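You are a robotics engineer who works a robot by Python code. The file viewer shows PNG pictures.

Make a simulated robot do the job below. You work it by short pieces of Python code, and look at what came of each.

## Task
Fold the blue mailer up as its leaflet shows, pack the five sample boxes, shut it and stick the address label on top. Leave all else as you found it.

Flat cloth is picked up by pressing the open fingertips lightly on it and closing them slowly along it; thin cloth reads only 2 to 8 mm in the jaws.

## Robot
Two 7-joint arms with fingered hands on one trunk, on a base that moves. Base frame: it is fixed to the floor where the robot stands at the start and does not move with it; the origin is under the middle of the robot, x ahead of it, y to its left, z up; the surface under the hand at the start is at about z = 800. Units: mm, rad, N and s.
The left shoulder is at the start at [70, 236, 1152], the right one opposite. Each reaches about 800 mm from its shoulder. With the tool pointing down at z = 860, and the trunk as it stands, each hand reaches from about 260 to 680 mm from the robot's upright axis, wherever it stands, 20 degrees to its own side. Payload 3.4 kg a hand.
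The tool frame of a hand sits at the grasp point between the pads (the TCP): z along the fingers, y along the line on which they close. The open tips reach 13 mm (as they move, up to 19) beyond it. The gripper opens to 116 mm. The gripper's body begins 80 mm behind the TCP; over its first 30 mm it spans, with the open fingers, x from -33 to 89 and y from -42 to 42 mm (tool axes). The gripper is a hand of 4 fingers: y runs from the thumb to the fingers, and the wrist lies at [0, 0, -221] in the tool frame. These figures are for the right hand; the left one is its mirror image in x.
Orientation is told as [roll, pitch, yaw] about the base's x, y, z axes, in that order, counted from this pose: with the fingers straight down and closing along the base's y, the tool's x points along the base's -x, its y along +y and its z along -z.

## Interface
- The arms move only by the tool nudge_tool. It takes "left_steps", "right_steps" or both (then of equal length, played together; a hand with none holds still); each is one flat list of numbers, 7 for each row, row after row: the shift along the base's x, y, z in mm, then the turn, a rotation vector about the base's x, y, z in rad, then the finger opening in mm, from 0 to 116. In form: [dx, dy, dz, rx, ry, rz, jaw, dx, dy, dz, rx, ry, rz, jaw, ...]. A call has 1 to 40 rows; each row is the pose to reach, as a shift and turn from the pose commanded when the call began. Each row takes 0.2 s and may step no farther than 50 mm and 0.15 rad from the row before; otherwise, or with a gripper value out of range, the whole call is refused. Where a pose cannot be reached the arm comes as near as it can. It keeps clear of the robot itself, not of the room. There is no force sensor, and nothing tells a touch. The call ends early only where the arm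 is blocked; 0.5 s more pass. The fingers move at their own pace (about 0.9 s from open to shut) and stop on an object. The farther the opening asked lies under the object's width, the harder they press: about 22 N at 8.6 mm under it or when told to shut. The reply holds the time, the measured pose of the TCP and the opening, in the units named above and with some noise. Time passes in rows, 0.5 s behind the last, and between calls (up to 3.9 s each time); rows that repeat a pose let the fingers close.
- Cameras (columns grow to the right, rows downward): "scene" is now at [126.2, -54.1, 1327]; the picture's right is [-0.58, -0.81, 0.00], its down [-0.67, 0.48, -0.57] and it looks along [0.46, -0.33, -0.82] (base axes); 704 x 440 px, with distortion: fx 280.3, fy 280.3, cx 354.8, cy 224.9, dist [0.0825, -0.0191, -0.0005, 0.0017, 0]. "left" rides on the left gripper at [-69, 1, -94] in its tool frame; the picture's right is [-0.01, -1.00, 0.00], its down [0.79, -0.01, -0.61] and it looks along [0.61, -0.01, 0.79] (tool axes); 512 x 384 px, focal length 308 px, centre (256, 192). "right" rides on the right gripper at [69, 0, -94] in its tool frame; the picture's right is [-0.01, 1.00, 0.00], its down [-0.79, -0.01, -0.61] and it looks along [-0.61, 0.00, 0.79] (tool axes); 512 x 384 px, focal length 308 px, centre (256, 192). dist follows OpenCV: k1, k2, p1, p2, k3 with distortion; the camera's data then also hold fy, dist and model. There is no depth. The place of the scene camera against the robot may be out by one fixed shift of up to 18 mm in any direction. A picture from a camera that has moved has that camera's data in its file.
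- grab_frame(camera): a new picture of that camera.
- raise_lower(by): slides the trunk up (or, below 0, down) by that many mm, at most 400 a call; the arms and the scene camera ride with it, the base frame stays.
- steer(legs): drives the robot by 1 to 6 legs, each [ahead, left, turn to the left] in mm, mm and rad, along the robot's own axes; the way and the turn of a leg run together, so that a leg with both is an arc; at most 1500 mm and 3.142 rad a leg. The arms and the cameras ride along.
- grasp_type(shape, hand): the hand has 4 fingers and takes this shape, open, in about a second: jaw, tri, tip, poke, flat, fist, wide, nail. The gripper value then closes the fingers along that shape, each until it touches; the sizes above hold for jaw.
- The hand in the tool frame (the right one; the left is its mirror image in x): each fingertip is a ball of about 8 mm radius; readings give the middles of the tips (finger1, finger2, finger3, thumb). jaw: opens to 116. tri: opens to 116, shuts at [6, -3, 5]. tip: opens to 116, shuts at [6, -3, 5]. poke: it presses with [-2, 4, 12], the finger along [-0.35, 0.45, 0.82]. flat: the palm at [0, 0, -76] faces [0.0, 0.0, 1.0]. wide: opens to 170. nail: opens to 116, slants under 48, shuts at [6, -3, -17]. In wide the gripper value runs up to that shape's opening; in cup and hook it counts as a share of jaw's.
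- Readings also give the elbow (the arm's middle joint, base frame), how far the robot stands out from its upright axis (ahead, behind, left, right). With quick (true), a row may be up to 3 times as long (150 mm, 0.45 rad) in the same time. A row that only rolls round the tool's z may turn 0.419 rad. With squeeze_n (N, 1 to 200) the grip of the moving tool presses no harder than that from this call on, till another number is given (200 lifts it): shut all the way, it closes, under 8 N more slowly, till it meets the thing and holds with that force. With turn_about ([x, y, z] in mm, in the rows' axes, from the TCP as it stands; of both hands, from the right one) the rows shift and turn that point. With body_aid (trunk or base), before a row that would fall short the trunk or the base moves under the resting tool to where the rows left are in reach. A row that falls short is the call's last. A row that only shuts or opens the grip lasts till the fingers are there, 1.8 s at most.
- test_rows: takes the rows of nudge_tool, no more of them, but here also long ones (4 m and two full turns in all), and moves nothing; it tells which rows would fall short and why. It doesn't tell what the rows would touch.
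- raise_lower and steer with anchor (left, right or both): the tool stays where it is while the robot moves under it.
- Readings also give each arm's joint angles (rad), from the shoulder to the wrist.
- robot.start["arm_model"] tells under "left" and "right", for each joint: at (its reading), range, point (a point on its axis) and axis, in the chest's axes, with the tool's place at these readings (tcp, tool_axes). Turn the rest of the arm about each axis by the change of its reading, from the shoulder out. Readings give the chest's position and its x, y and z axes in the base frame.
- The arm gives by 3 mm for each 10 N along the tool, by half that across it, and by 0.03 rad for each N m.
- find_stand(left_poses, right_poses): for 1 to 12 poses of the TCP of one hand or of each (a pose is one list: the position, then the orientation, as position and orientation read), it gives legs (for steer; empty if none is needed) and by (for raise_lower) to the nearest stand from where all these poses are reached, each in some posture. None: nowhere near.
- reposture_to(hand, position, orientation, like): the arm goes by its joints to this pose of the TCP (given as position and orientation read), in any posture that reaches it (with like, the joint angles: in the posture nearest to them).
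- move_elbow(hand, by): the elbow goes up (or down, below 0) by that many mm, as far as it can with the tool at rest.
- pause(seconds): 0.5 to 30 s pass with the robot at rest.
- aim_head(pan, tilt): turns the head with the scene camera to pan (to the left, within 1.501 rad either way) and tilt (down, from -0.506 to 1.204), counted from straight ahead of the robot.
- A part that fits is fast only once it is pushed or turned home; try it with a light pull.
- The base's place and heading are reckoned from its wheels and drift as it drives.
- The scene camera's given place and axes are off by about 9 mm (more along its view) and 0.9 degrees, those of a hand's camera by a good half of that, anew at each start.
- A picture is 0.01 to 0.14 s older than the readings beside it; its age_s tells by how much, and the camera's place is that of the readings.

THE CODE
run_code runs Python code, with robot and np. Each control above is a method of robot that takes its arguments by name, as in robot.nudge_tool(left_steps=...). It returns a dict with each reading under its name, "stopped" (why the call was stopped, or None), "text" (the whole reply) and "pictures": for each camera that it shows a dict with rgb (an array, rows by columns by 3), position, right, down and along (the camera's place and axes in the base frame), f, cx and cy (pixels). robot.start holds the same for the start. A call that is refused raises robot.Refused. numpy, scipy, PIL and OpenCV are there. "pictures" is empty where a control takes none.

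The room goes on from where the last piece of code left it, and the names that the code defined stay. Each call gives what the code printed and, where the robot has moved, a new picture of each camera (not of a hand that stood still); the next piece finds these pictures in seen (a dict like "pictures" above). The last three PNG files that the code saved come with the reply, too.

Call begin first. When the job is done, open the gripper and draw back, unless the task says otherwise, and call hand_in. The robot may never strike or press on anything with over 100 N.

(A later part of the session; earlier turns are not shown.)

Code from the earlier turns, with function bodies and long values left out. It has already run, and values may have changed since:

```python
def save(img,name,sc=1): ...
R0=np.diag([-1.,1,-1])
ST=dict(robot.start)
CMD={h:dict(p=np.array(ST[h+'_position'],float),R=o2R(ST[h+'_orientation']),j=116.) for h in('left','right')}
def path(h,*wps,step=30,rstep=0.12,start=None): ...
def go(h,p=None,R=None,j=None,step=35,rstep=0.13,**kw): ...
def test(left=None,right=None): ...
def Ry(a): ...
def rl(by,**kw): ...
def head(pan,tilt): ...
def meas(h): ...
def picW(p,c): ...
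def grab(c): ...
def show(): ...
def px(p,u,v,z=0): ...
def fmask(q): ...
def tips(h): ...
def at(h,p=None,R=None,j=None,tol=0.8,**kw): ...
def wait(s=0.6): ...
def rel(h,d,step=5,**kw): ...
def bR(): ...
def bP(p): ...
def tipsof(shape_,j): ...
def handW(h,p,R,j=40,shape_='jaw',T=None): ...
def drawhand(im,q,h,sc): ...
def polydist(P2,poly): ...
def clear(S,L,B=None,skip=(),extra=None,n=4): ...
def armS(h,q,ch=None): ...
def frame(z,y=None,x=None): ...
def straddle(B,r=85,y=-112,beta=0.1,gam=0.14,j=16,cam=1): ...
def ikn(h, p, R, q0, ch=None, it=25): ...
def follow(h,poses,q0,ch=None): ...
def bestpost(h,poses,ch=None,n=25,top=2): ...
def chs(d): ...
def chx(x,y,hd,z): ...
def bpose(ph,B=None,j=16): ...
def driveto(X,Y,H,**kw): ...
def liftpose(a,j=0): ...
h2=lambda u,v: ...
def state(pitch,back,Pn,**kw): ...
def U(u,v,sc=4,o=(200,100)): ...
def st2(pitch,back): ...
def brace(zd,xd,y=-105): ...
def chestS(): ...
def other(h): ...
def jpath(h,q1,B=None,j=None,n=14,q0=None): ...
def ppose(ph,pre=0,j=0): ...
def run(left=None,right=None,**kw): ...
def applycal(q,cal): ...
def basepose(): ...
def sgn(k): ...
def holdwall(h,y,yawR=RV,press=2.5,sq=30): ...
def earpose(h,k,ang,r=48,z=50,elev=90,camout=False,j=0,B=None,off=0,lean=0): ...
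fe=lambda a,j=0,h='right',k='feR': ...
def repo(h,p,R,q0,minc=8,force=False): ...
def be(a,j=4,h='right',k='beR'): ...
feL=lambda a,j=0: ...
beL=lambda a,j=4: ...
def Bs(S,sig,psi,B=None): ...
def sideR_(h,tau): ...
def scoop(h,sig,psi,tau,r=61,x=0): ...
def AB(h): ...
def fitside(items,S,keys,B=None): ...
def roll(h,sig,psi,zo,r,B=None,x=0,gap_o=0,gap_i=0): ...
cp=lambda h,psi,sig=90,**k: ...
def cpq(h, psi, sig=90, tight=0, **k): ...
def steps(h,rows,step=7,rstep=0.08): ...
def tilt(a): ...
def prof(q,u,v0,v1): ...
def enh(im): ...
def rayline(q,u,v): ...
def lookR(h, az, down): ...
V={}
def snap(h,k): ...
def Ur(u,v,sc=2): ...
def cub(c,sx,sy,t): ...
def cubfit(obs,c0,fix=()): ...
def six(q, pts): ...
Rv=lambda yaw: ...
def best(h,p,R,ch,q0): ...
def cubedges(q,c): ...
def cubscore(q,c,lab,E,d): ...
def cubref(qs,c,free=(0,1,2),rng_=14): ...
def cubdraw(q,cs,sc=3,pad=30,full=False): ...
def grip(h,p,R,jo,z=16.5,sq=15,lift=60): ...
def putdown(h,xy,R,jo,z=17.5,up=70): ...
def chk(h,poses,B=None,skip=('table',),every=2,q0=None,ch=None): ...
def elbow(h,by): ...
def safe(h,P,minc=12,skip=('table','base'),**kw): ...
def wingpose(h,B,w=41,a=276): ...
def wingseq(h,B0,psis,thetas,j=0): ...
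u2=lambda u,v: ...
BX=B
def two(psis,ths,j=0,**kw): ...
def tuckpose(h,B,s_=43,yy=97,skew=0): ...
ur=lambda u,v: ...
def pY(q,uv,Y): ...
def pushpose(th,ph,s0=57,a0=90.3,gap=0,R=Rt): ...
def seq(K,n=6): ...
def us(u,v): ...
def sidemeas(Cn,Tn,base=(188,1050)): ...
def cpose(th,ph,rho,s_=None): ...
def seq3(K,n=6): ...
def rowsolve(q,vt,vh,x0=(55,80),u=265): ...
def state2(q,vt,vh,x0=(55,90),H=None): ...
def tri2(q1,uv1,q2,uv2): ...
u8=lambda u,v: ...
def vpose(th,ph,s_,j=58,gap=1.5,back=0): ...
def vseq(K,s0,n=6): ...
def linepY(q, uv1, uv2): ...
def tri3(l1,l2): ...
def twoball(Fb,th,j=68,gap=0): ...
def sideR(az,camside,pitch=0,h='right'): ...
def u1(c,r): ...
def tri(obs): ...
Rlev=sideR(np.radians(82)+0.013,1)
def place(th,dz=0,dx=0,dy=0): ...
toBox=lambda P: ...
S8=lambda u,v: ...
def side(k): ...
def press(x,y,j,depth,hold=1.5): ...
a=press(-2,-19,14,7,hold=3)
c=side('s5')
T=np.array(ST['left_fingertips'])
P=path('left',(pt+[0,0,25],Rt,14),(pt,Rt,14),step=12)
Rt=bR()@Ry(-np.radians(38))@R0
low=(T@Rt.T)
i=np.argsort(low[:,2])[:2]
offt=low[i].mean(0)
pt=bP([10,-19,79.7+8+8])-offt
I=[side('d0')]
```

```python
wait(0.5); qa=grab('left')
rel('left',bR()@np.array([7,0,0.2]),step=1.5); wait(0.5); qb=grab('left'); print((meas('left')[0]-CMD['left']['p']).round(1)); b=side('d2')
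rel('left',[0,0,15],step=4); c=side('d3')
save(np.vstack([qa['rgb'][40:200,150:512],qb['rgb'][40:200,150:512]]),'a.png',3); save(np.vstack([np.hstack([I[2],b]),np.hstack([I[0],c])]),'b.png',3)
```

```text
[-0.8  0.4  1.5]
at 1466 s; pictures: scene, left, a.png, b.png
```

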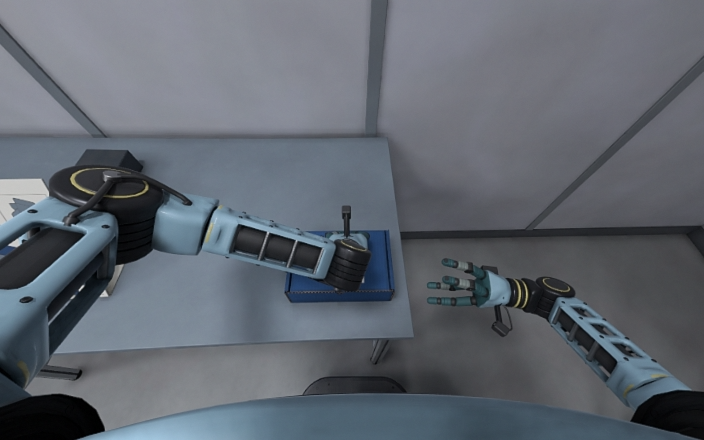

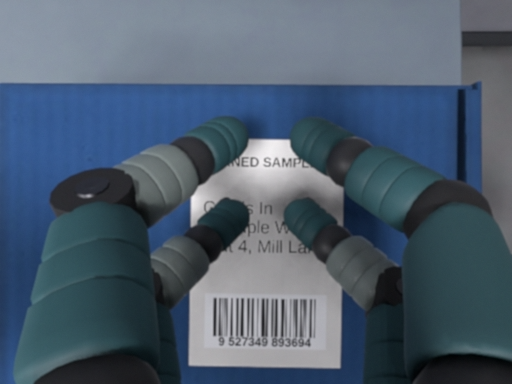

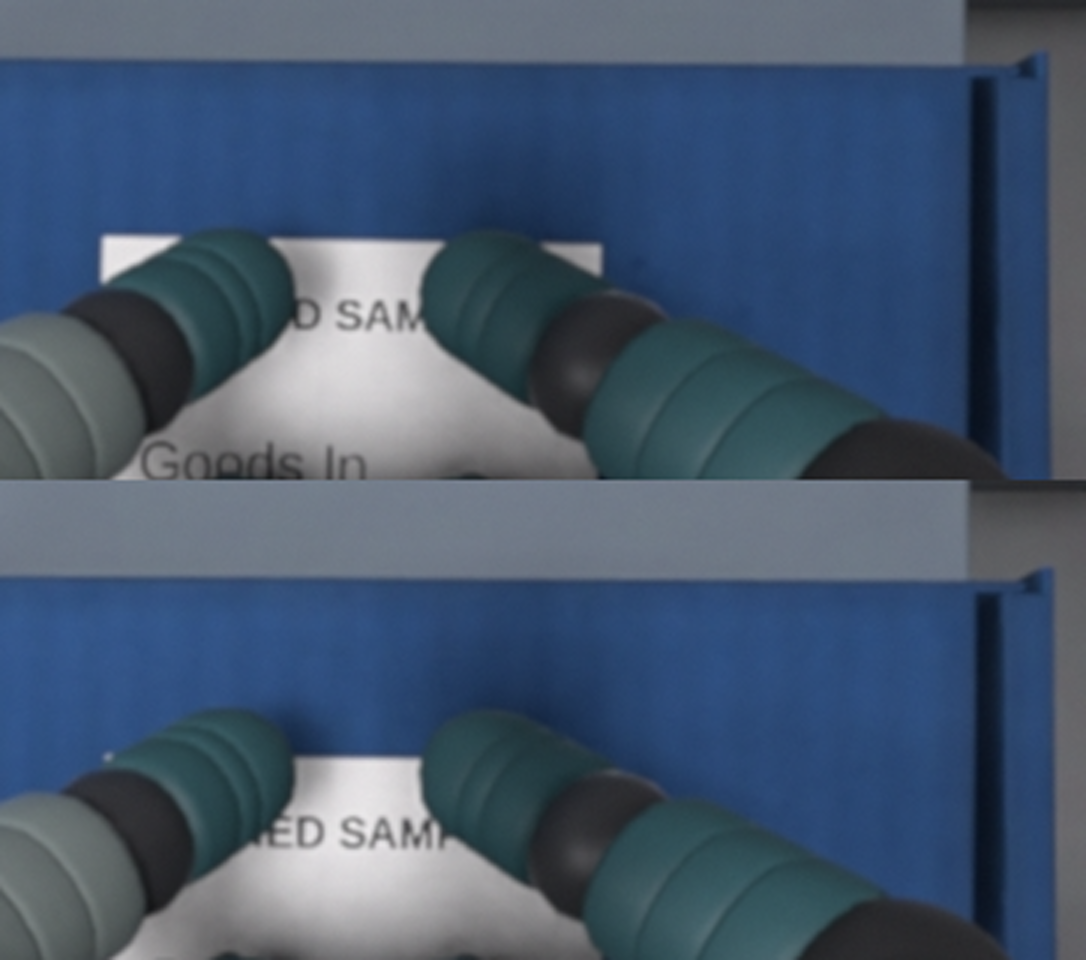

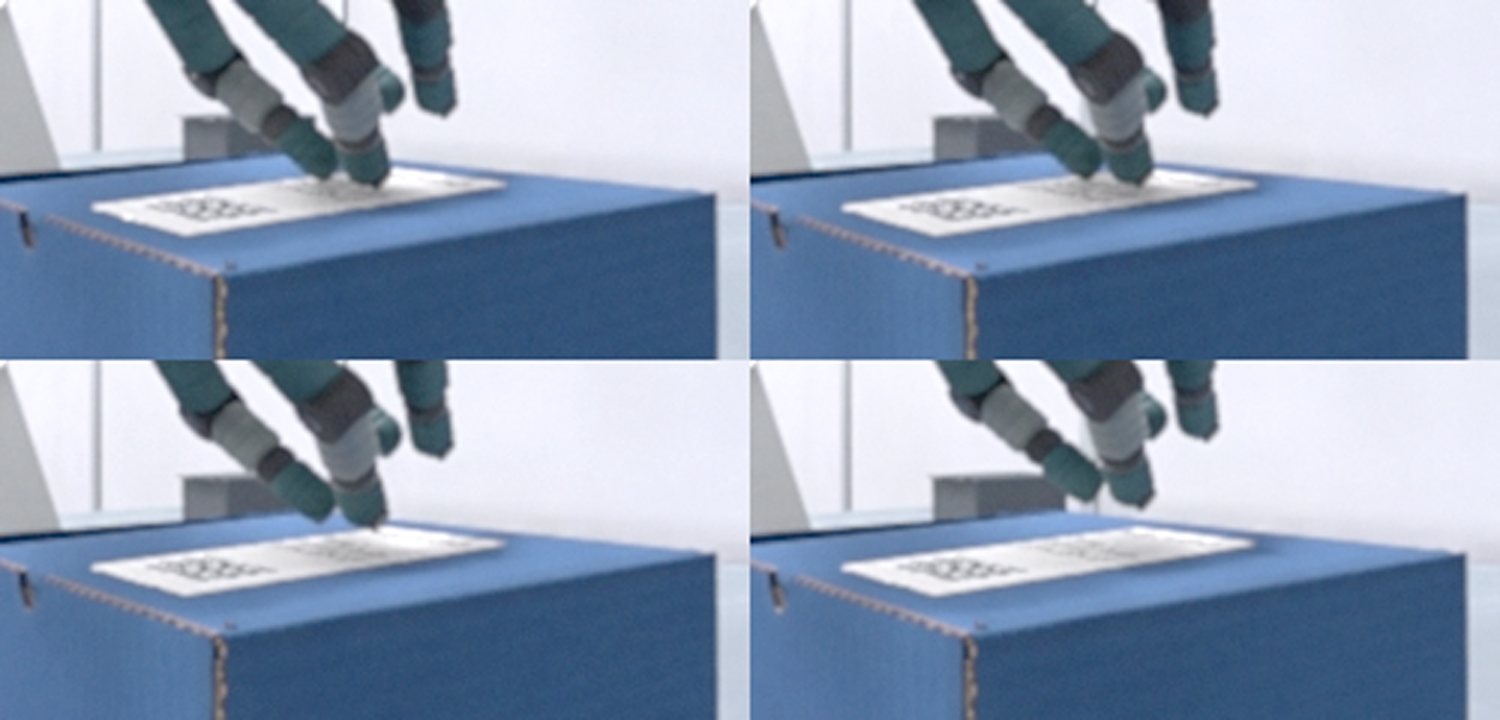

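```python
safe('left',path('left',(CMD['left']['p']+[0,0,40],None,60),(bP([64,0,225]),Rv(0.017),116),step=25))
save(enh(snap('left','fin1')),'a.png',2)
safe('right',path('right',((-95,-310,100),Rlev,116)))
wait(0.5); V['fin2']=grab('right'); save(enh(np.rot90(V['fin2']['rgb'],1).copy()),'b.png',2)
V['fin3']=grab('scene'); save(enh(V['fin3']['rgb'][200:320,270:420]),'c.png',7)
```

```text
clear 0.17 ((32.2, 'lid', 'tip1'), 0)
clear 0.51 ((85.8, 'sideR', 'tip3'), 0)
at 1470 s; pictures: scene, right, left, a.png, b.png, c.png
```

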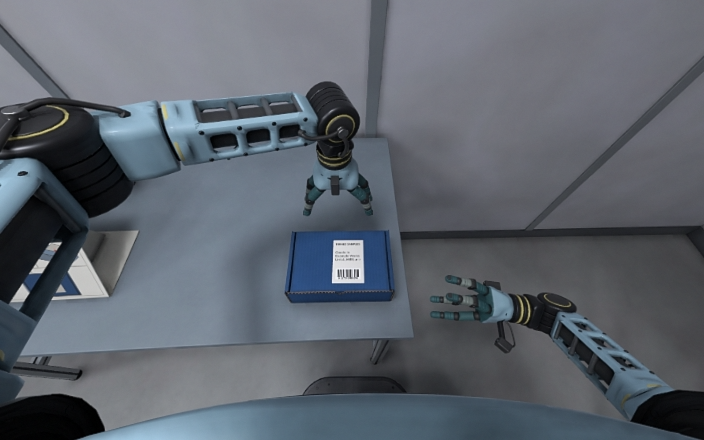

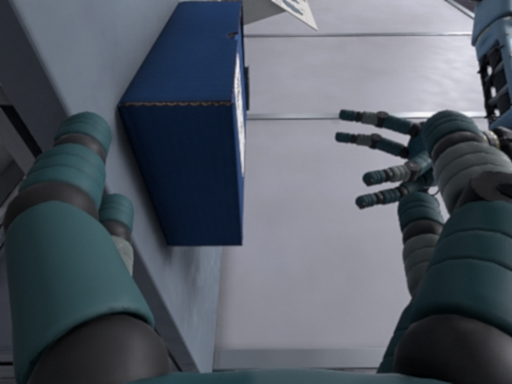

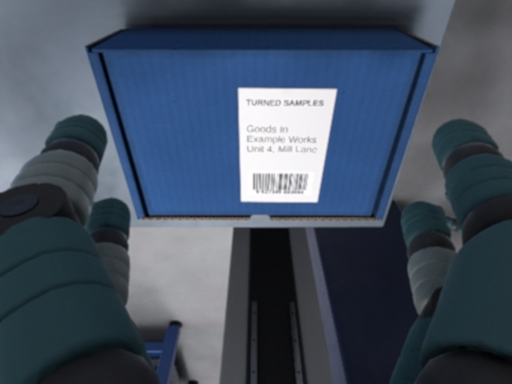

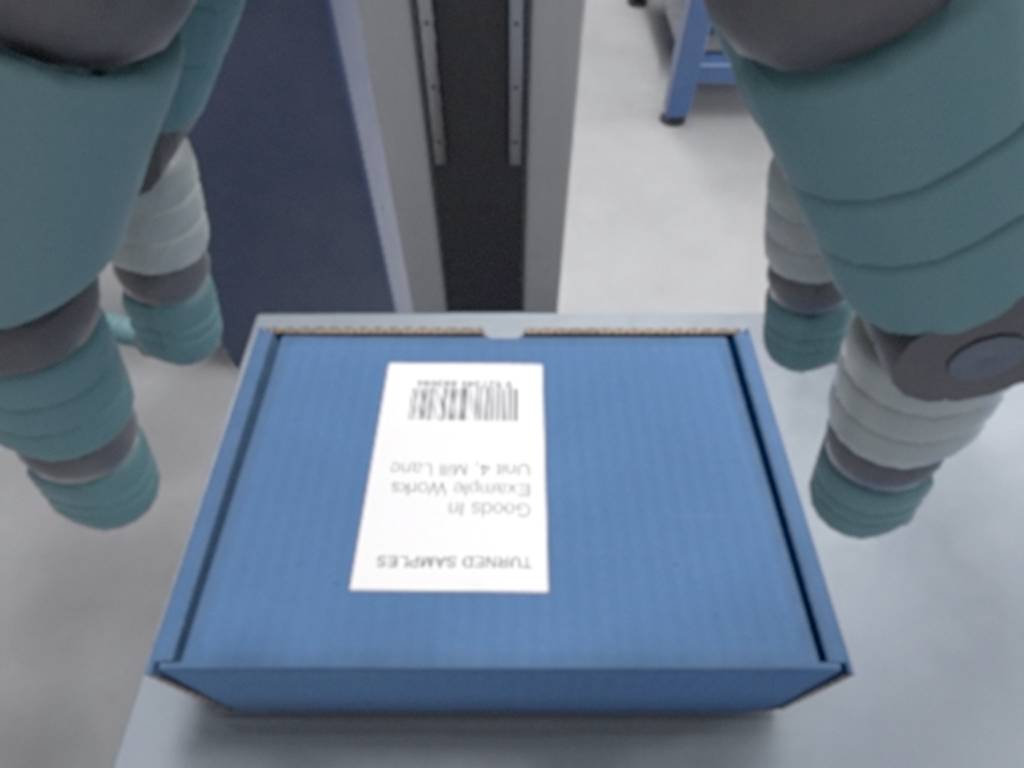

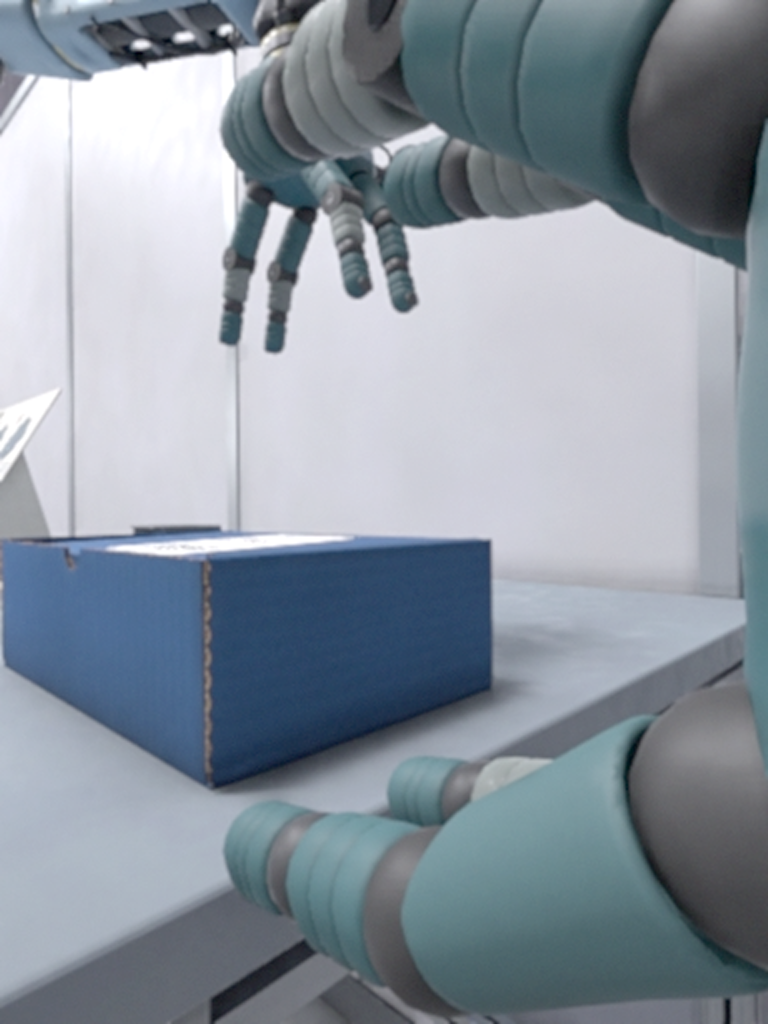

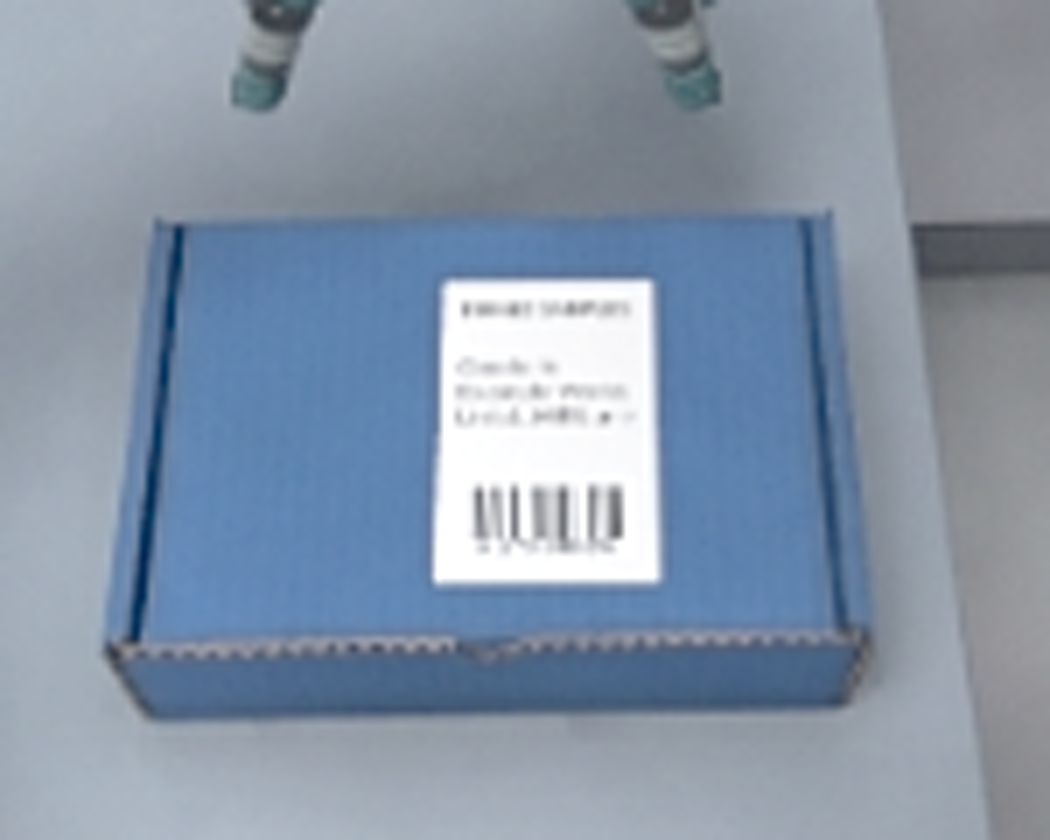

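```python
safe('right',path('right',((-110,-340,230),Rlev,116)))
safe('left',path('left',((-30,110,300),Rv(0),116),((-90,200,300),Rv(0),116)))
wait(8)
head(0.35,0.95); wait(0.5); qf=grab('scene'); save(qf['rgb'],'a.png',2)
save(robot.start['pictures']['scene']['rgb'],'b.png',2)
head(0,1.0); wait(0.5); q2=grab('scene'); print(np.abs(q2['rgb'][225:305,282:398].astype(float)/q2['rgb'][225:305,282:398].mean()-V['fin3']['rgb'][225:305,282:398]/V['fin3']['rgb'][225:305,282:398].mean()).mean()); save(enh(q2['rgb'][200:320,270:420]),'c.png',7); show()
```

```text
clear 0.43 ((97.8, 'sideR', 'tip2'), 0)
clear 0.13 ((139.5, 'lid', 'tip0'), 0)
0.11236445108925064
left p [-88.9 202.7 301.6] o [ 0.004 -0.005  0.002] w 114.8 jaw err [1.1 2.7 1.6] [ 0.004 -0.005  0.002] q [1.473, 1.606, -1.543, 2.382, -1.627, 1.52, -0.798] elb [-329.  391.  536.]
right p [-107.8 -338.7  230.2] o [ 1.573  0.001 -0.129] w 115.5 jaw err [2.2 1.3 0.2] [ 0.002  0.001 -0.002] q [-0.539, 0.866, 0.028, 1.707, 2.494, -1.361, -2.009] elb [-409. -564.  374.]
t 1486.5 base [-160.4, -525.3, -0.252] chest [-412. -120.  540.]
at 1487 s; pictures: scene, right, left, a.png, b.png, c.png
```

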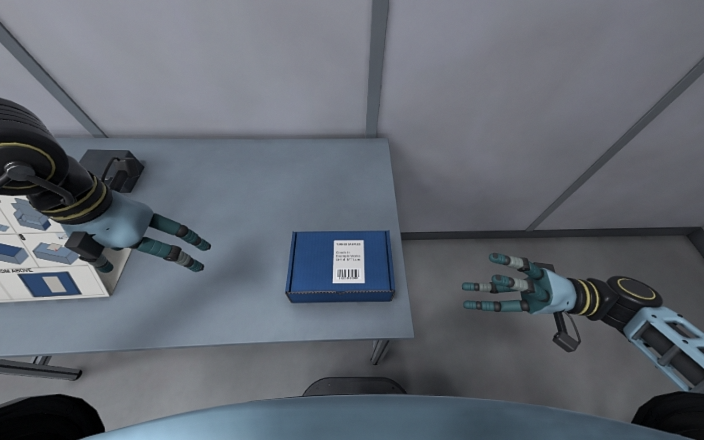

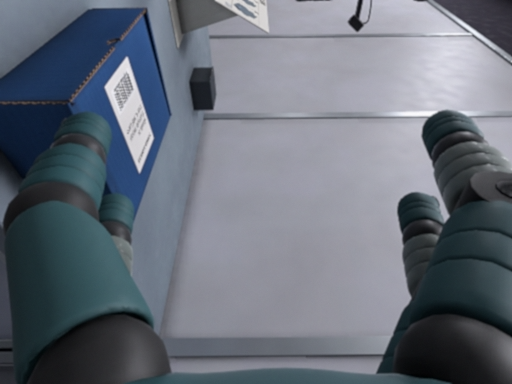

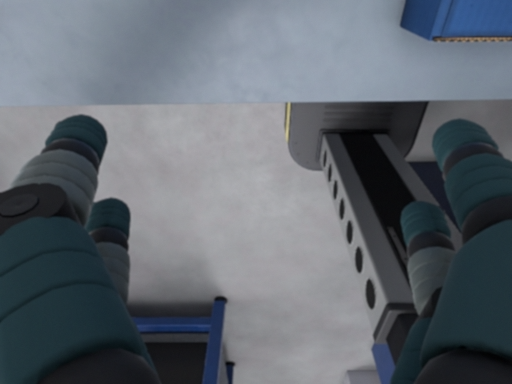

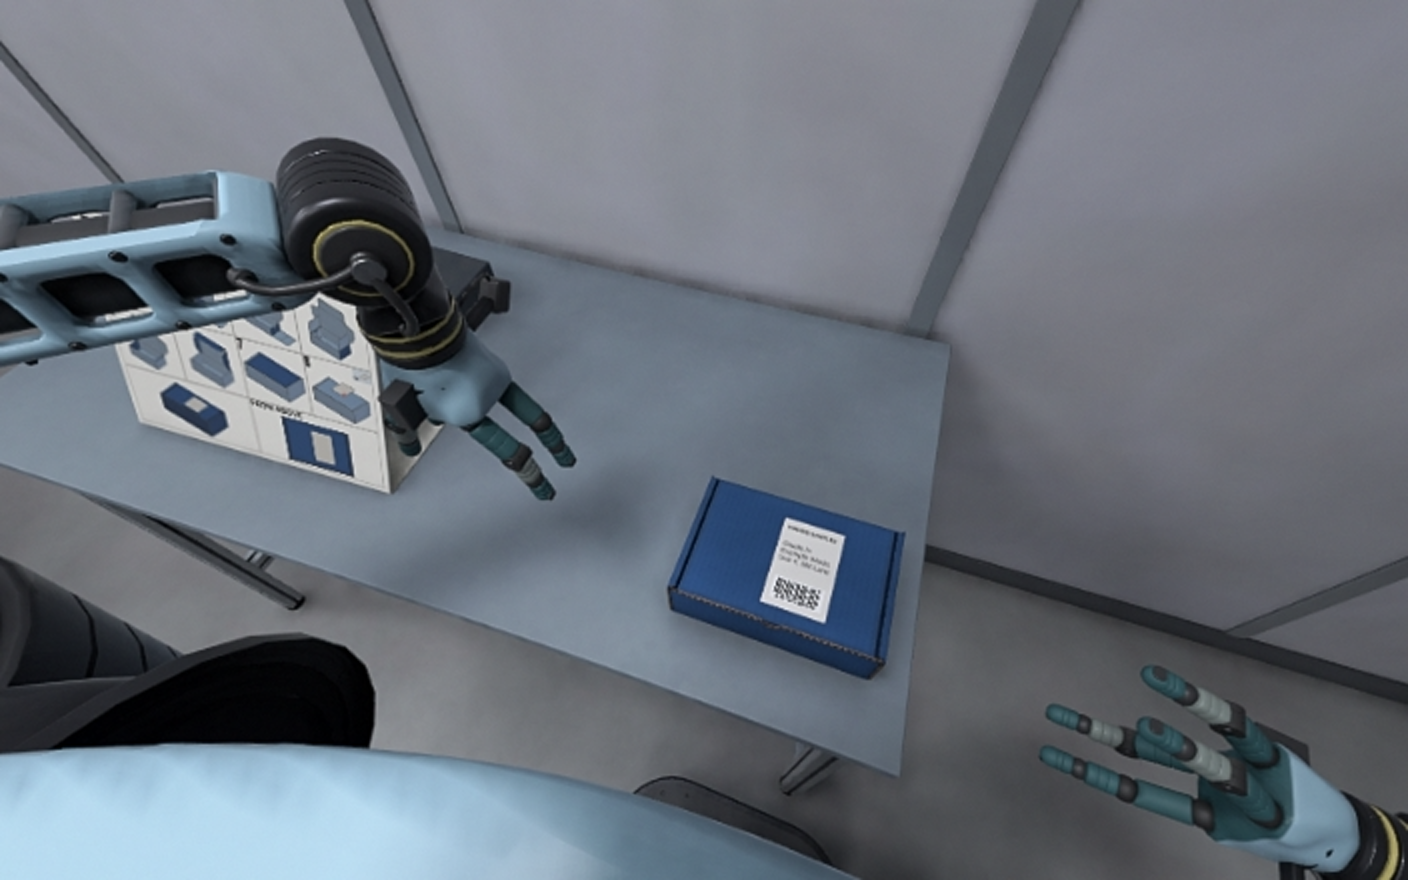

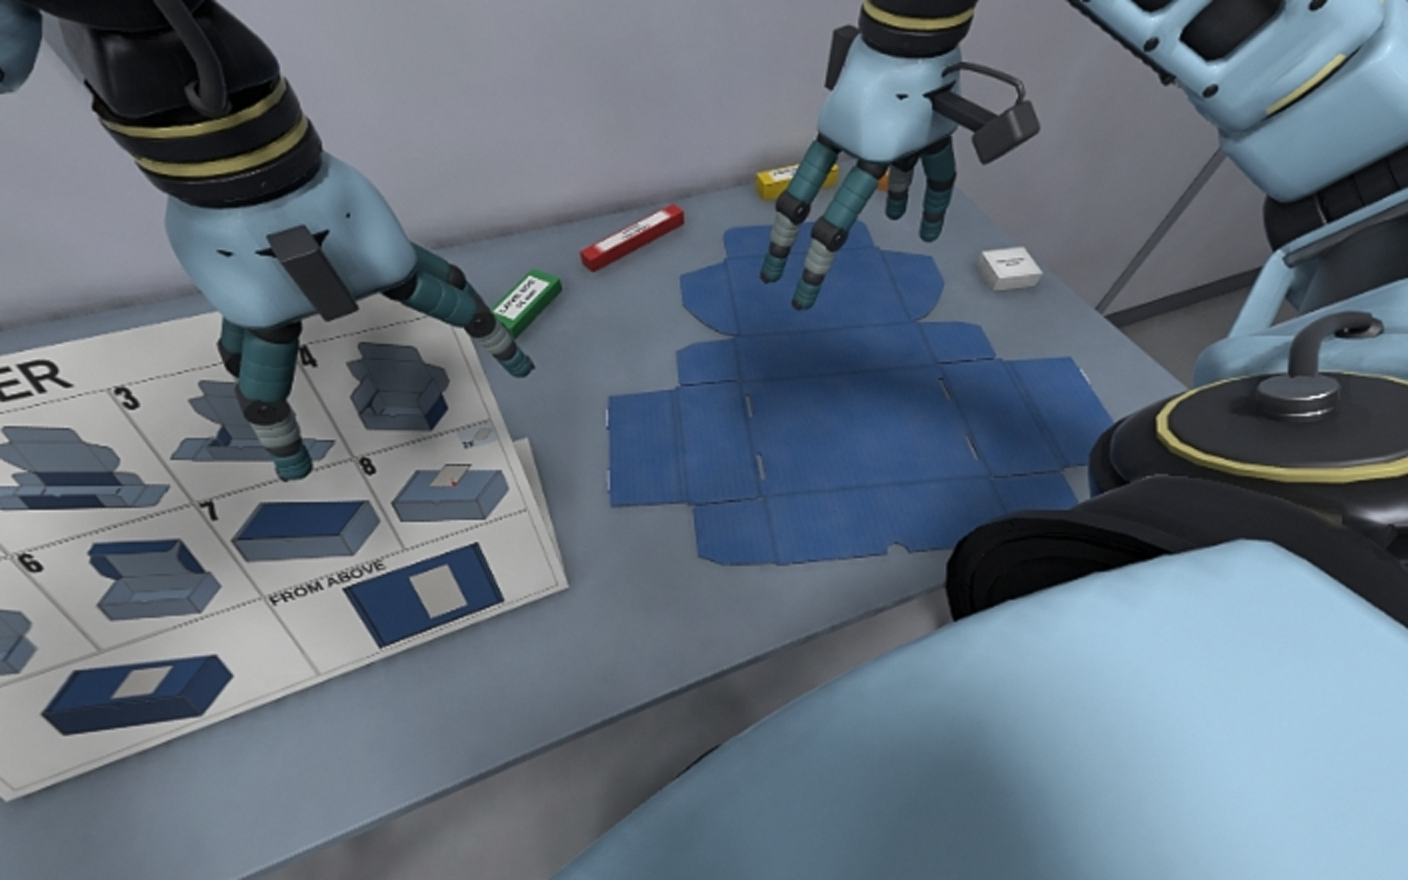

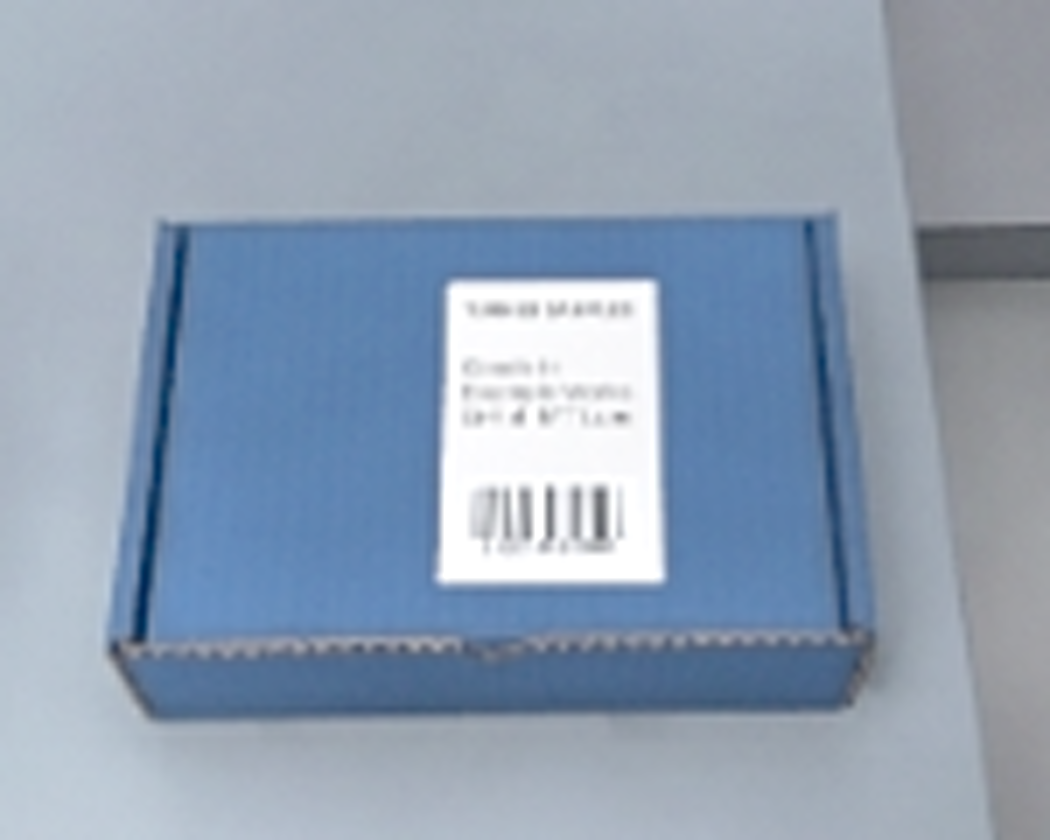

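```python
q0=picW(robot.start['pictures']['scene'],'scene')
B0=np.array([px(q0,u/2,v/2,2) for u,v in [(742,384),(935,360),(982,475),(762,497)]]); print(B0.round(),B0.mean(0).round())
print('leaflet corner start',px(q0,567/2,587/2,0).round(),'now',px(q2,109,296,0).round(),'mailer now',BX['x'],BX['y'])
```

```text
[[133. 218.   2.]
 [ 82. -23.   2.]
 [-80.  26.   2.]
 [-21. 260.   2.]] [ 28. 120.   2.]
leaflet corner start [-44. 477.   0.] now [-55. 495.   0.] mailer now 6.2 -79.5
at 1487 s; pictures: none, as the robot has not moved
```

```python
pt_=np.radians(25)
Rpush=bR()@frame(np.array([0,np.cos(pt_),-np.sin(pt_)]),x=np.array([0,np.sin(pt_),np.cos(pt_)]))
offp=Rpush@np.array([19,0,5.])
pc=bP([0,-127-9,52])-offp
rl(-50)
P=path('right',(pc+[-40,-90,150],Rpush,100),(pc+[0,-40,30],Rpush,100),(pc+[0,-12,0],Rpush,100),step=20,rstep=0.1)
print(pc,chk('right',P,skip=('base',),every=1))
P2=path('right',(pc+[15,210,0],Rpush,100),start=P[-1],step=10); print(follow('right',P+P2,ST['right_joint angles'])[0]); print(test(right=[P[4],P[9],P[13],P[-1],P2[-1]])[:300])
safe('right',P,minc=8,skip=('base',)); show()
```

```text
[   8.725 -228.04    36.893] (0.41, [((9.6, 'table', 'tip1'), 25), ((9.6, 'table', 'tip1'), 25)])
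0.40880214076722066
every row is in reach
right fingertips at the last pose, as now bent (base frame): [[357.0, -550.0, 852.0], [354.0, -566.0, 817.0], [226.0, -534.0, 817.0], [230.0, -517.0, 851.0]]
clear 0.41 ((9.6, 'table', 'tip1'), 25)
left p [-88.3 201.4 250.8] o [ 0.002 -0.005  0.002] w 114.8 jaw err [ 0.1  0.4 -0.5] [-0.002 -0.    -0.   ] q [1.559, 1.607, -1.627, 2.386, -1.63, 1.52, -0.798] elb [-330.  392.  489.]
right p [   8.1 -239.6   36.7] o [ 0.002  1.137 -1.554] w 99.9 jaw err [-0.6  0.4 -0.2] [ 0.003 -0.001 -0.002] q [0.304, 0.634, -0.712, 1.18, 2.03, -1.15, -0.314] elb [-250. -506.  278.]
t 1494.0 base [-160.4, -525.3, -0.252] chest [-412. -119.  491.]
at 1494 s; pictures: scene, right, left
```

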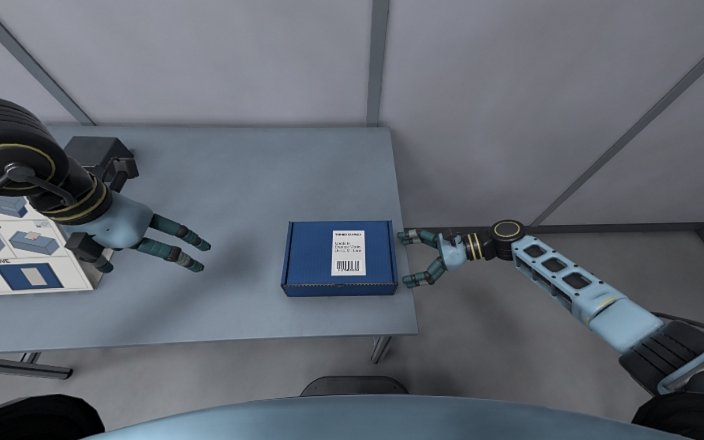

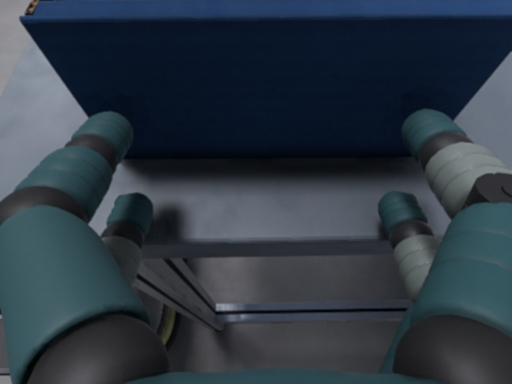

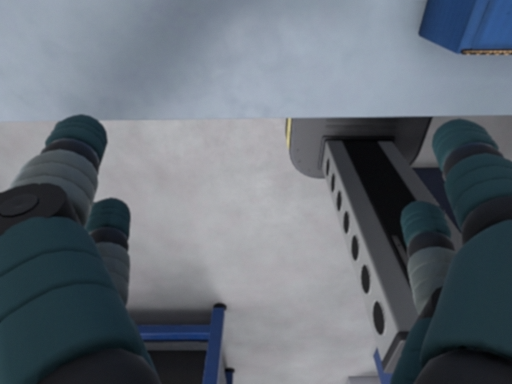

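```python
run(right=path('right',(pc+[0,2,2],Rpush,100),step=3)+path('right',(pc+[4,60,2],Rpush,100),start=(pc+[0,2,2],Rpush,100),step=6)); show()
wait(0.5); q=grab('scene'); save(enh(q['rgb'][190:320,220:420]),'a.png',5)
```

```text
left p [-88.3 200.5 251.1] o [ 0.004 -0.005  0.002] w 114.8 jaw err [ 0.1 -0.4 -0.2] [0. 0. 0.] q [1.56, 1.607, -1.625, 2.386, -1.627, 1.524, -0.798] elb [-328.  391.  487.]
right p [  12.6 -171.3   38.5] o [ 0.002  1.142 -1.552] w 100.4 jaw err [-0.1 -3.3 -0.4] [ 0.008 -0.001 -0.   ] q [0.346, 0.539, -0.798, 1.227, 1.963, -1.026, -0.209] elb [-240. -476.  266.]
t 1497.6 base [-160.4, -525.3, -0.252] chest [-412. -120.  490.]
at 1498 s; pictures: scene, right, a.png
```

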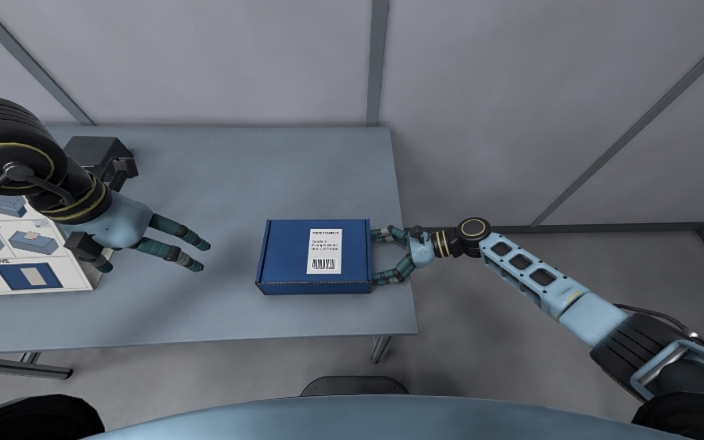

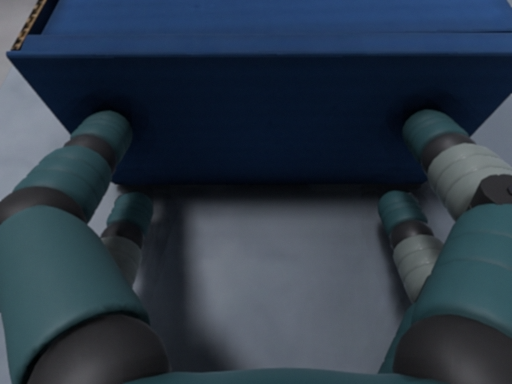

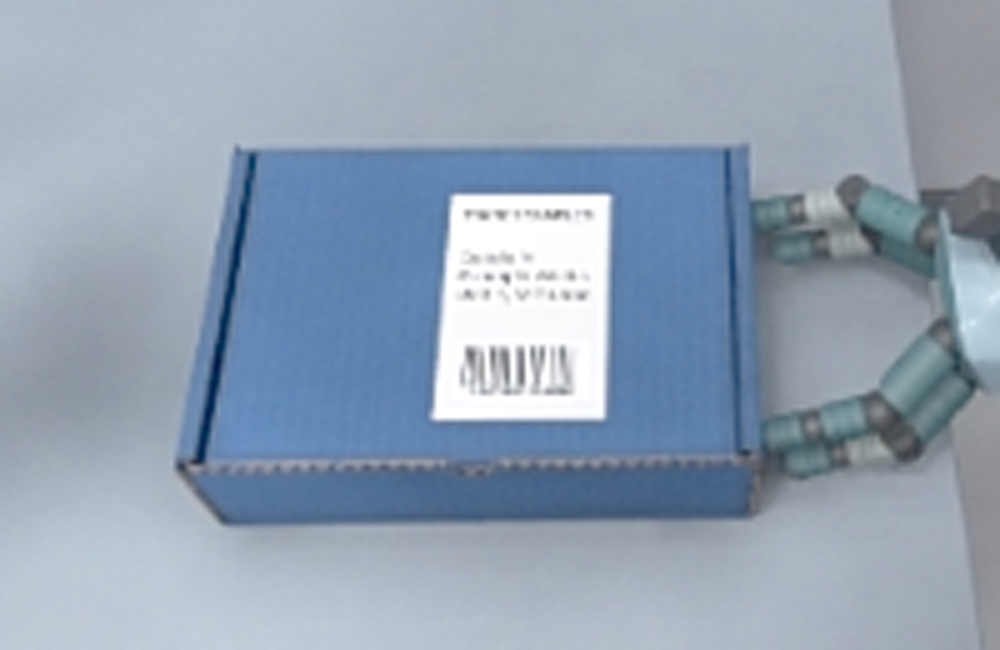

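```python
run(right=path('right',(pc+[16,208,2],Rpush,100),step=7))
p0=CMD['right']['p'].copy()
run(right=path('right',(p0+[0,-40,15],Rpush,100),(p0+[-50,-170,150],Rpush,116),(p0+[-90,-260,230],Rpush,116),step=25))
rl(80); head(0.3,1.0); wait(6)
q=grab('scene'); save(q['rgb'],'a.png',2); show()
```

```text
left p [-88.7 201.7 331.8] o [ 0.005 -0.007  0.002] w 114.8 jaw err [0.2 0.8 0.3] [ 0.001 -0.003  0.   ] q [1.525, 1.606, -1.593, 2.384, -1.628, 1.52, -0.796] elb [-330.  391.  569.]
right p [ -65.4 -280.2  346.5] o [ 0.003  1.14  -1.553] w 114.7 jaw err [ 1.1 -0.4  0.9] [ 0.    -0.001 -0.002] q [-0.04, 1.485, -0.367, 2.126, 2.52, -0.908, -0.047] elb [-316. -627.  537.]
t 1515.6 base [-160.4, -525.3, -0.252] chest [-411. -120.  572.]
at 1516 s; pictures: scene, right, left, a.png
```

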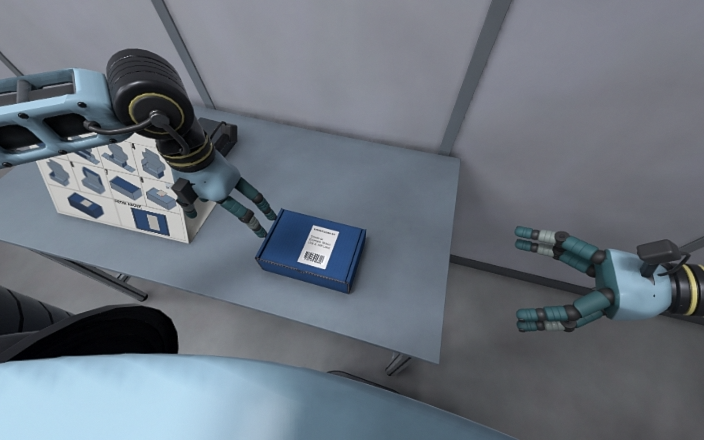

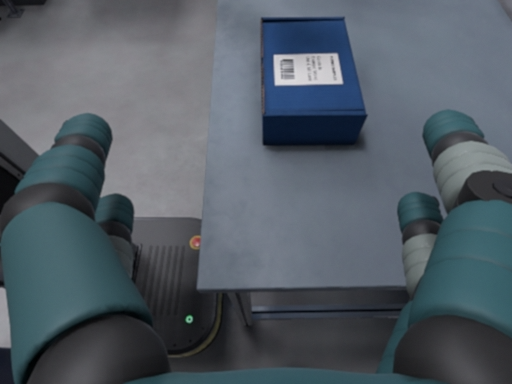

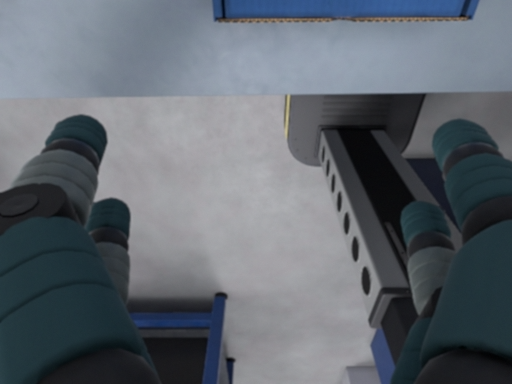

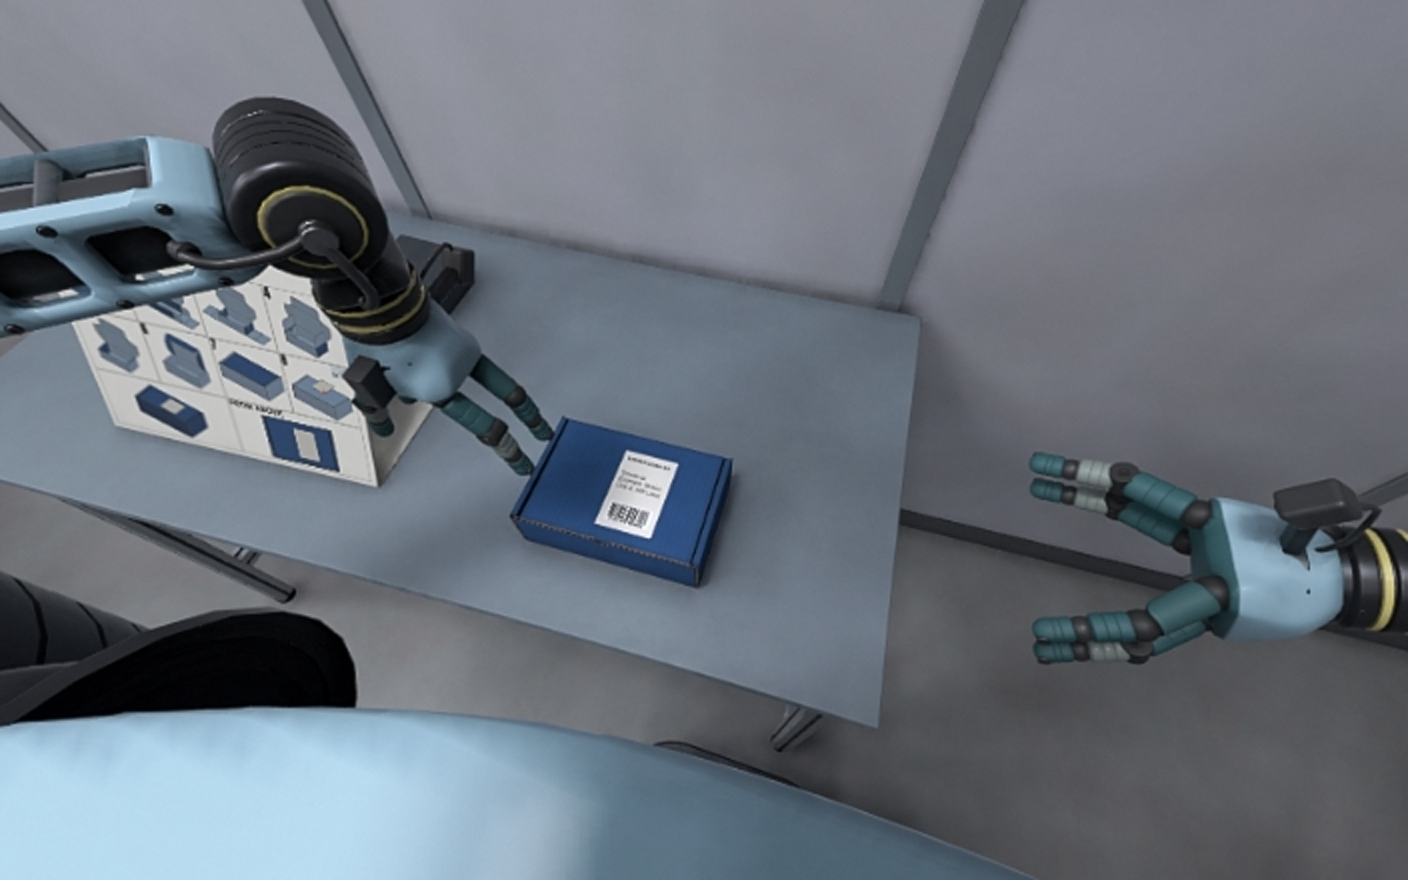

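```python
C=np.array([px(q,u/2,v/2,81) for u,v in [(564,418),(733,458),(698,567),(510,516)]]); print(C.round(),C.mean(0).round())
save(enh(q['rgb'][195:305,240:385]),'a.png',7)
qr=grab('right'); save(enh(qr['rgb'][0:170,230:400]),'b.png',5)
```

```text
[[ 92. 246.  81.]
 [100.  -5.  81.]
 [-64.  -6.  81.]
 [-70. 246.  81.]] [ 14. 120.  81.]
at 1516 s; pictures: a.png, b.png
```

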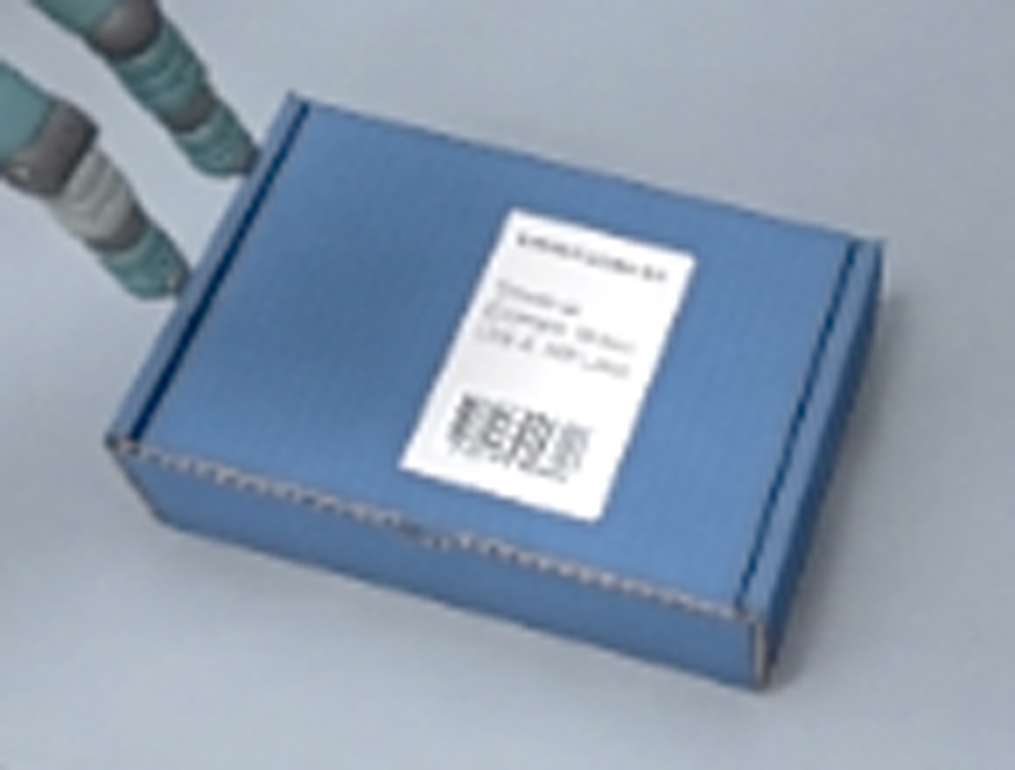

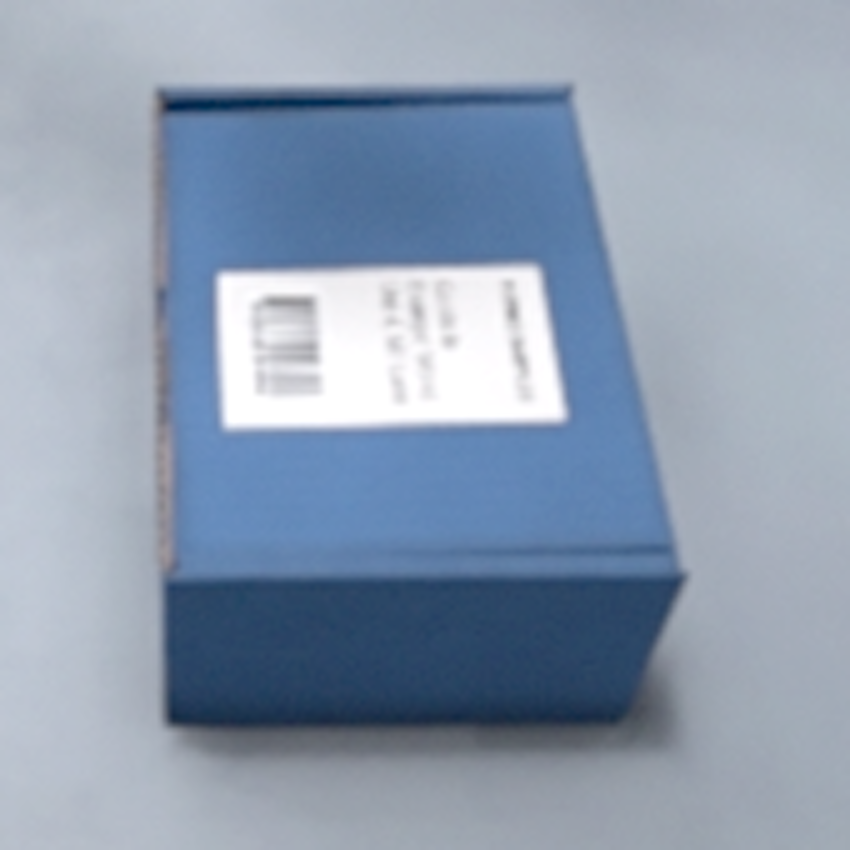

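Request:
hand_in()

```text
Handed in.
```

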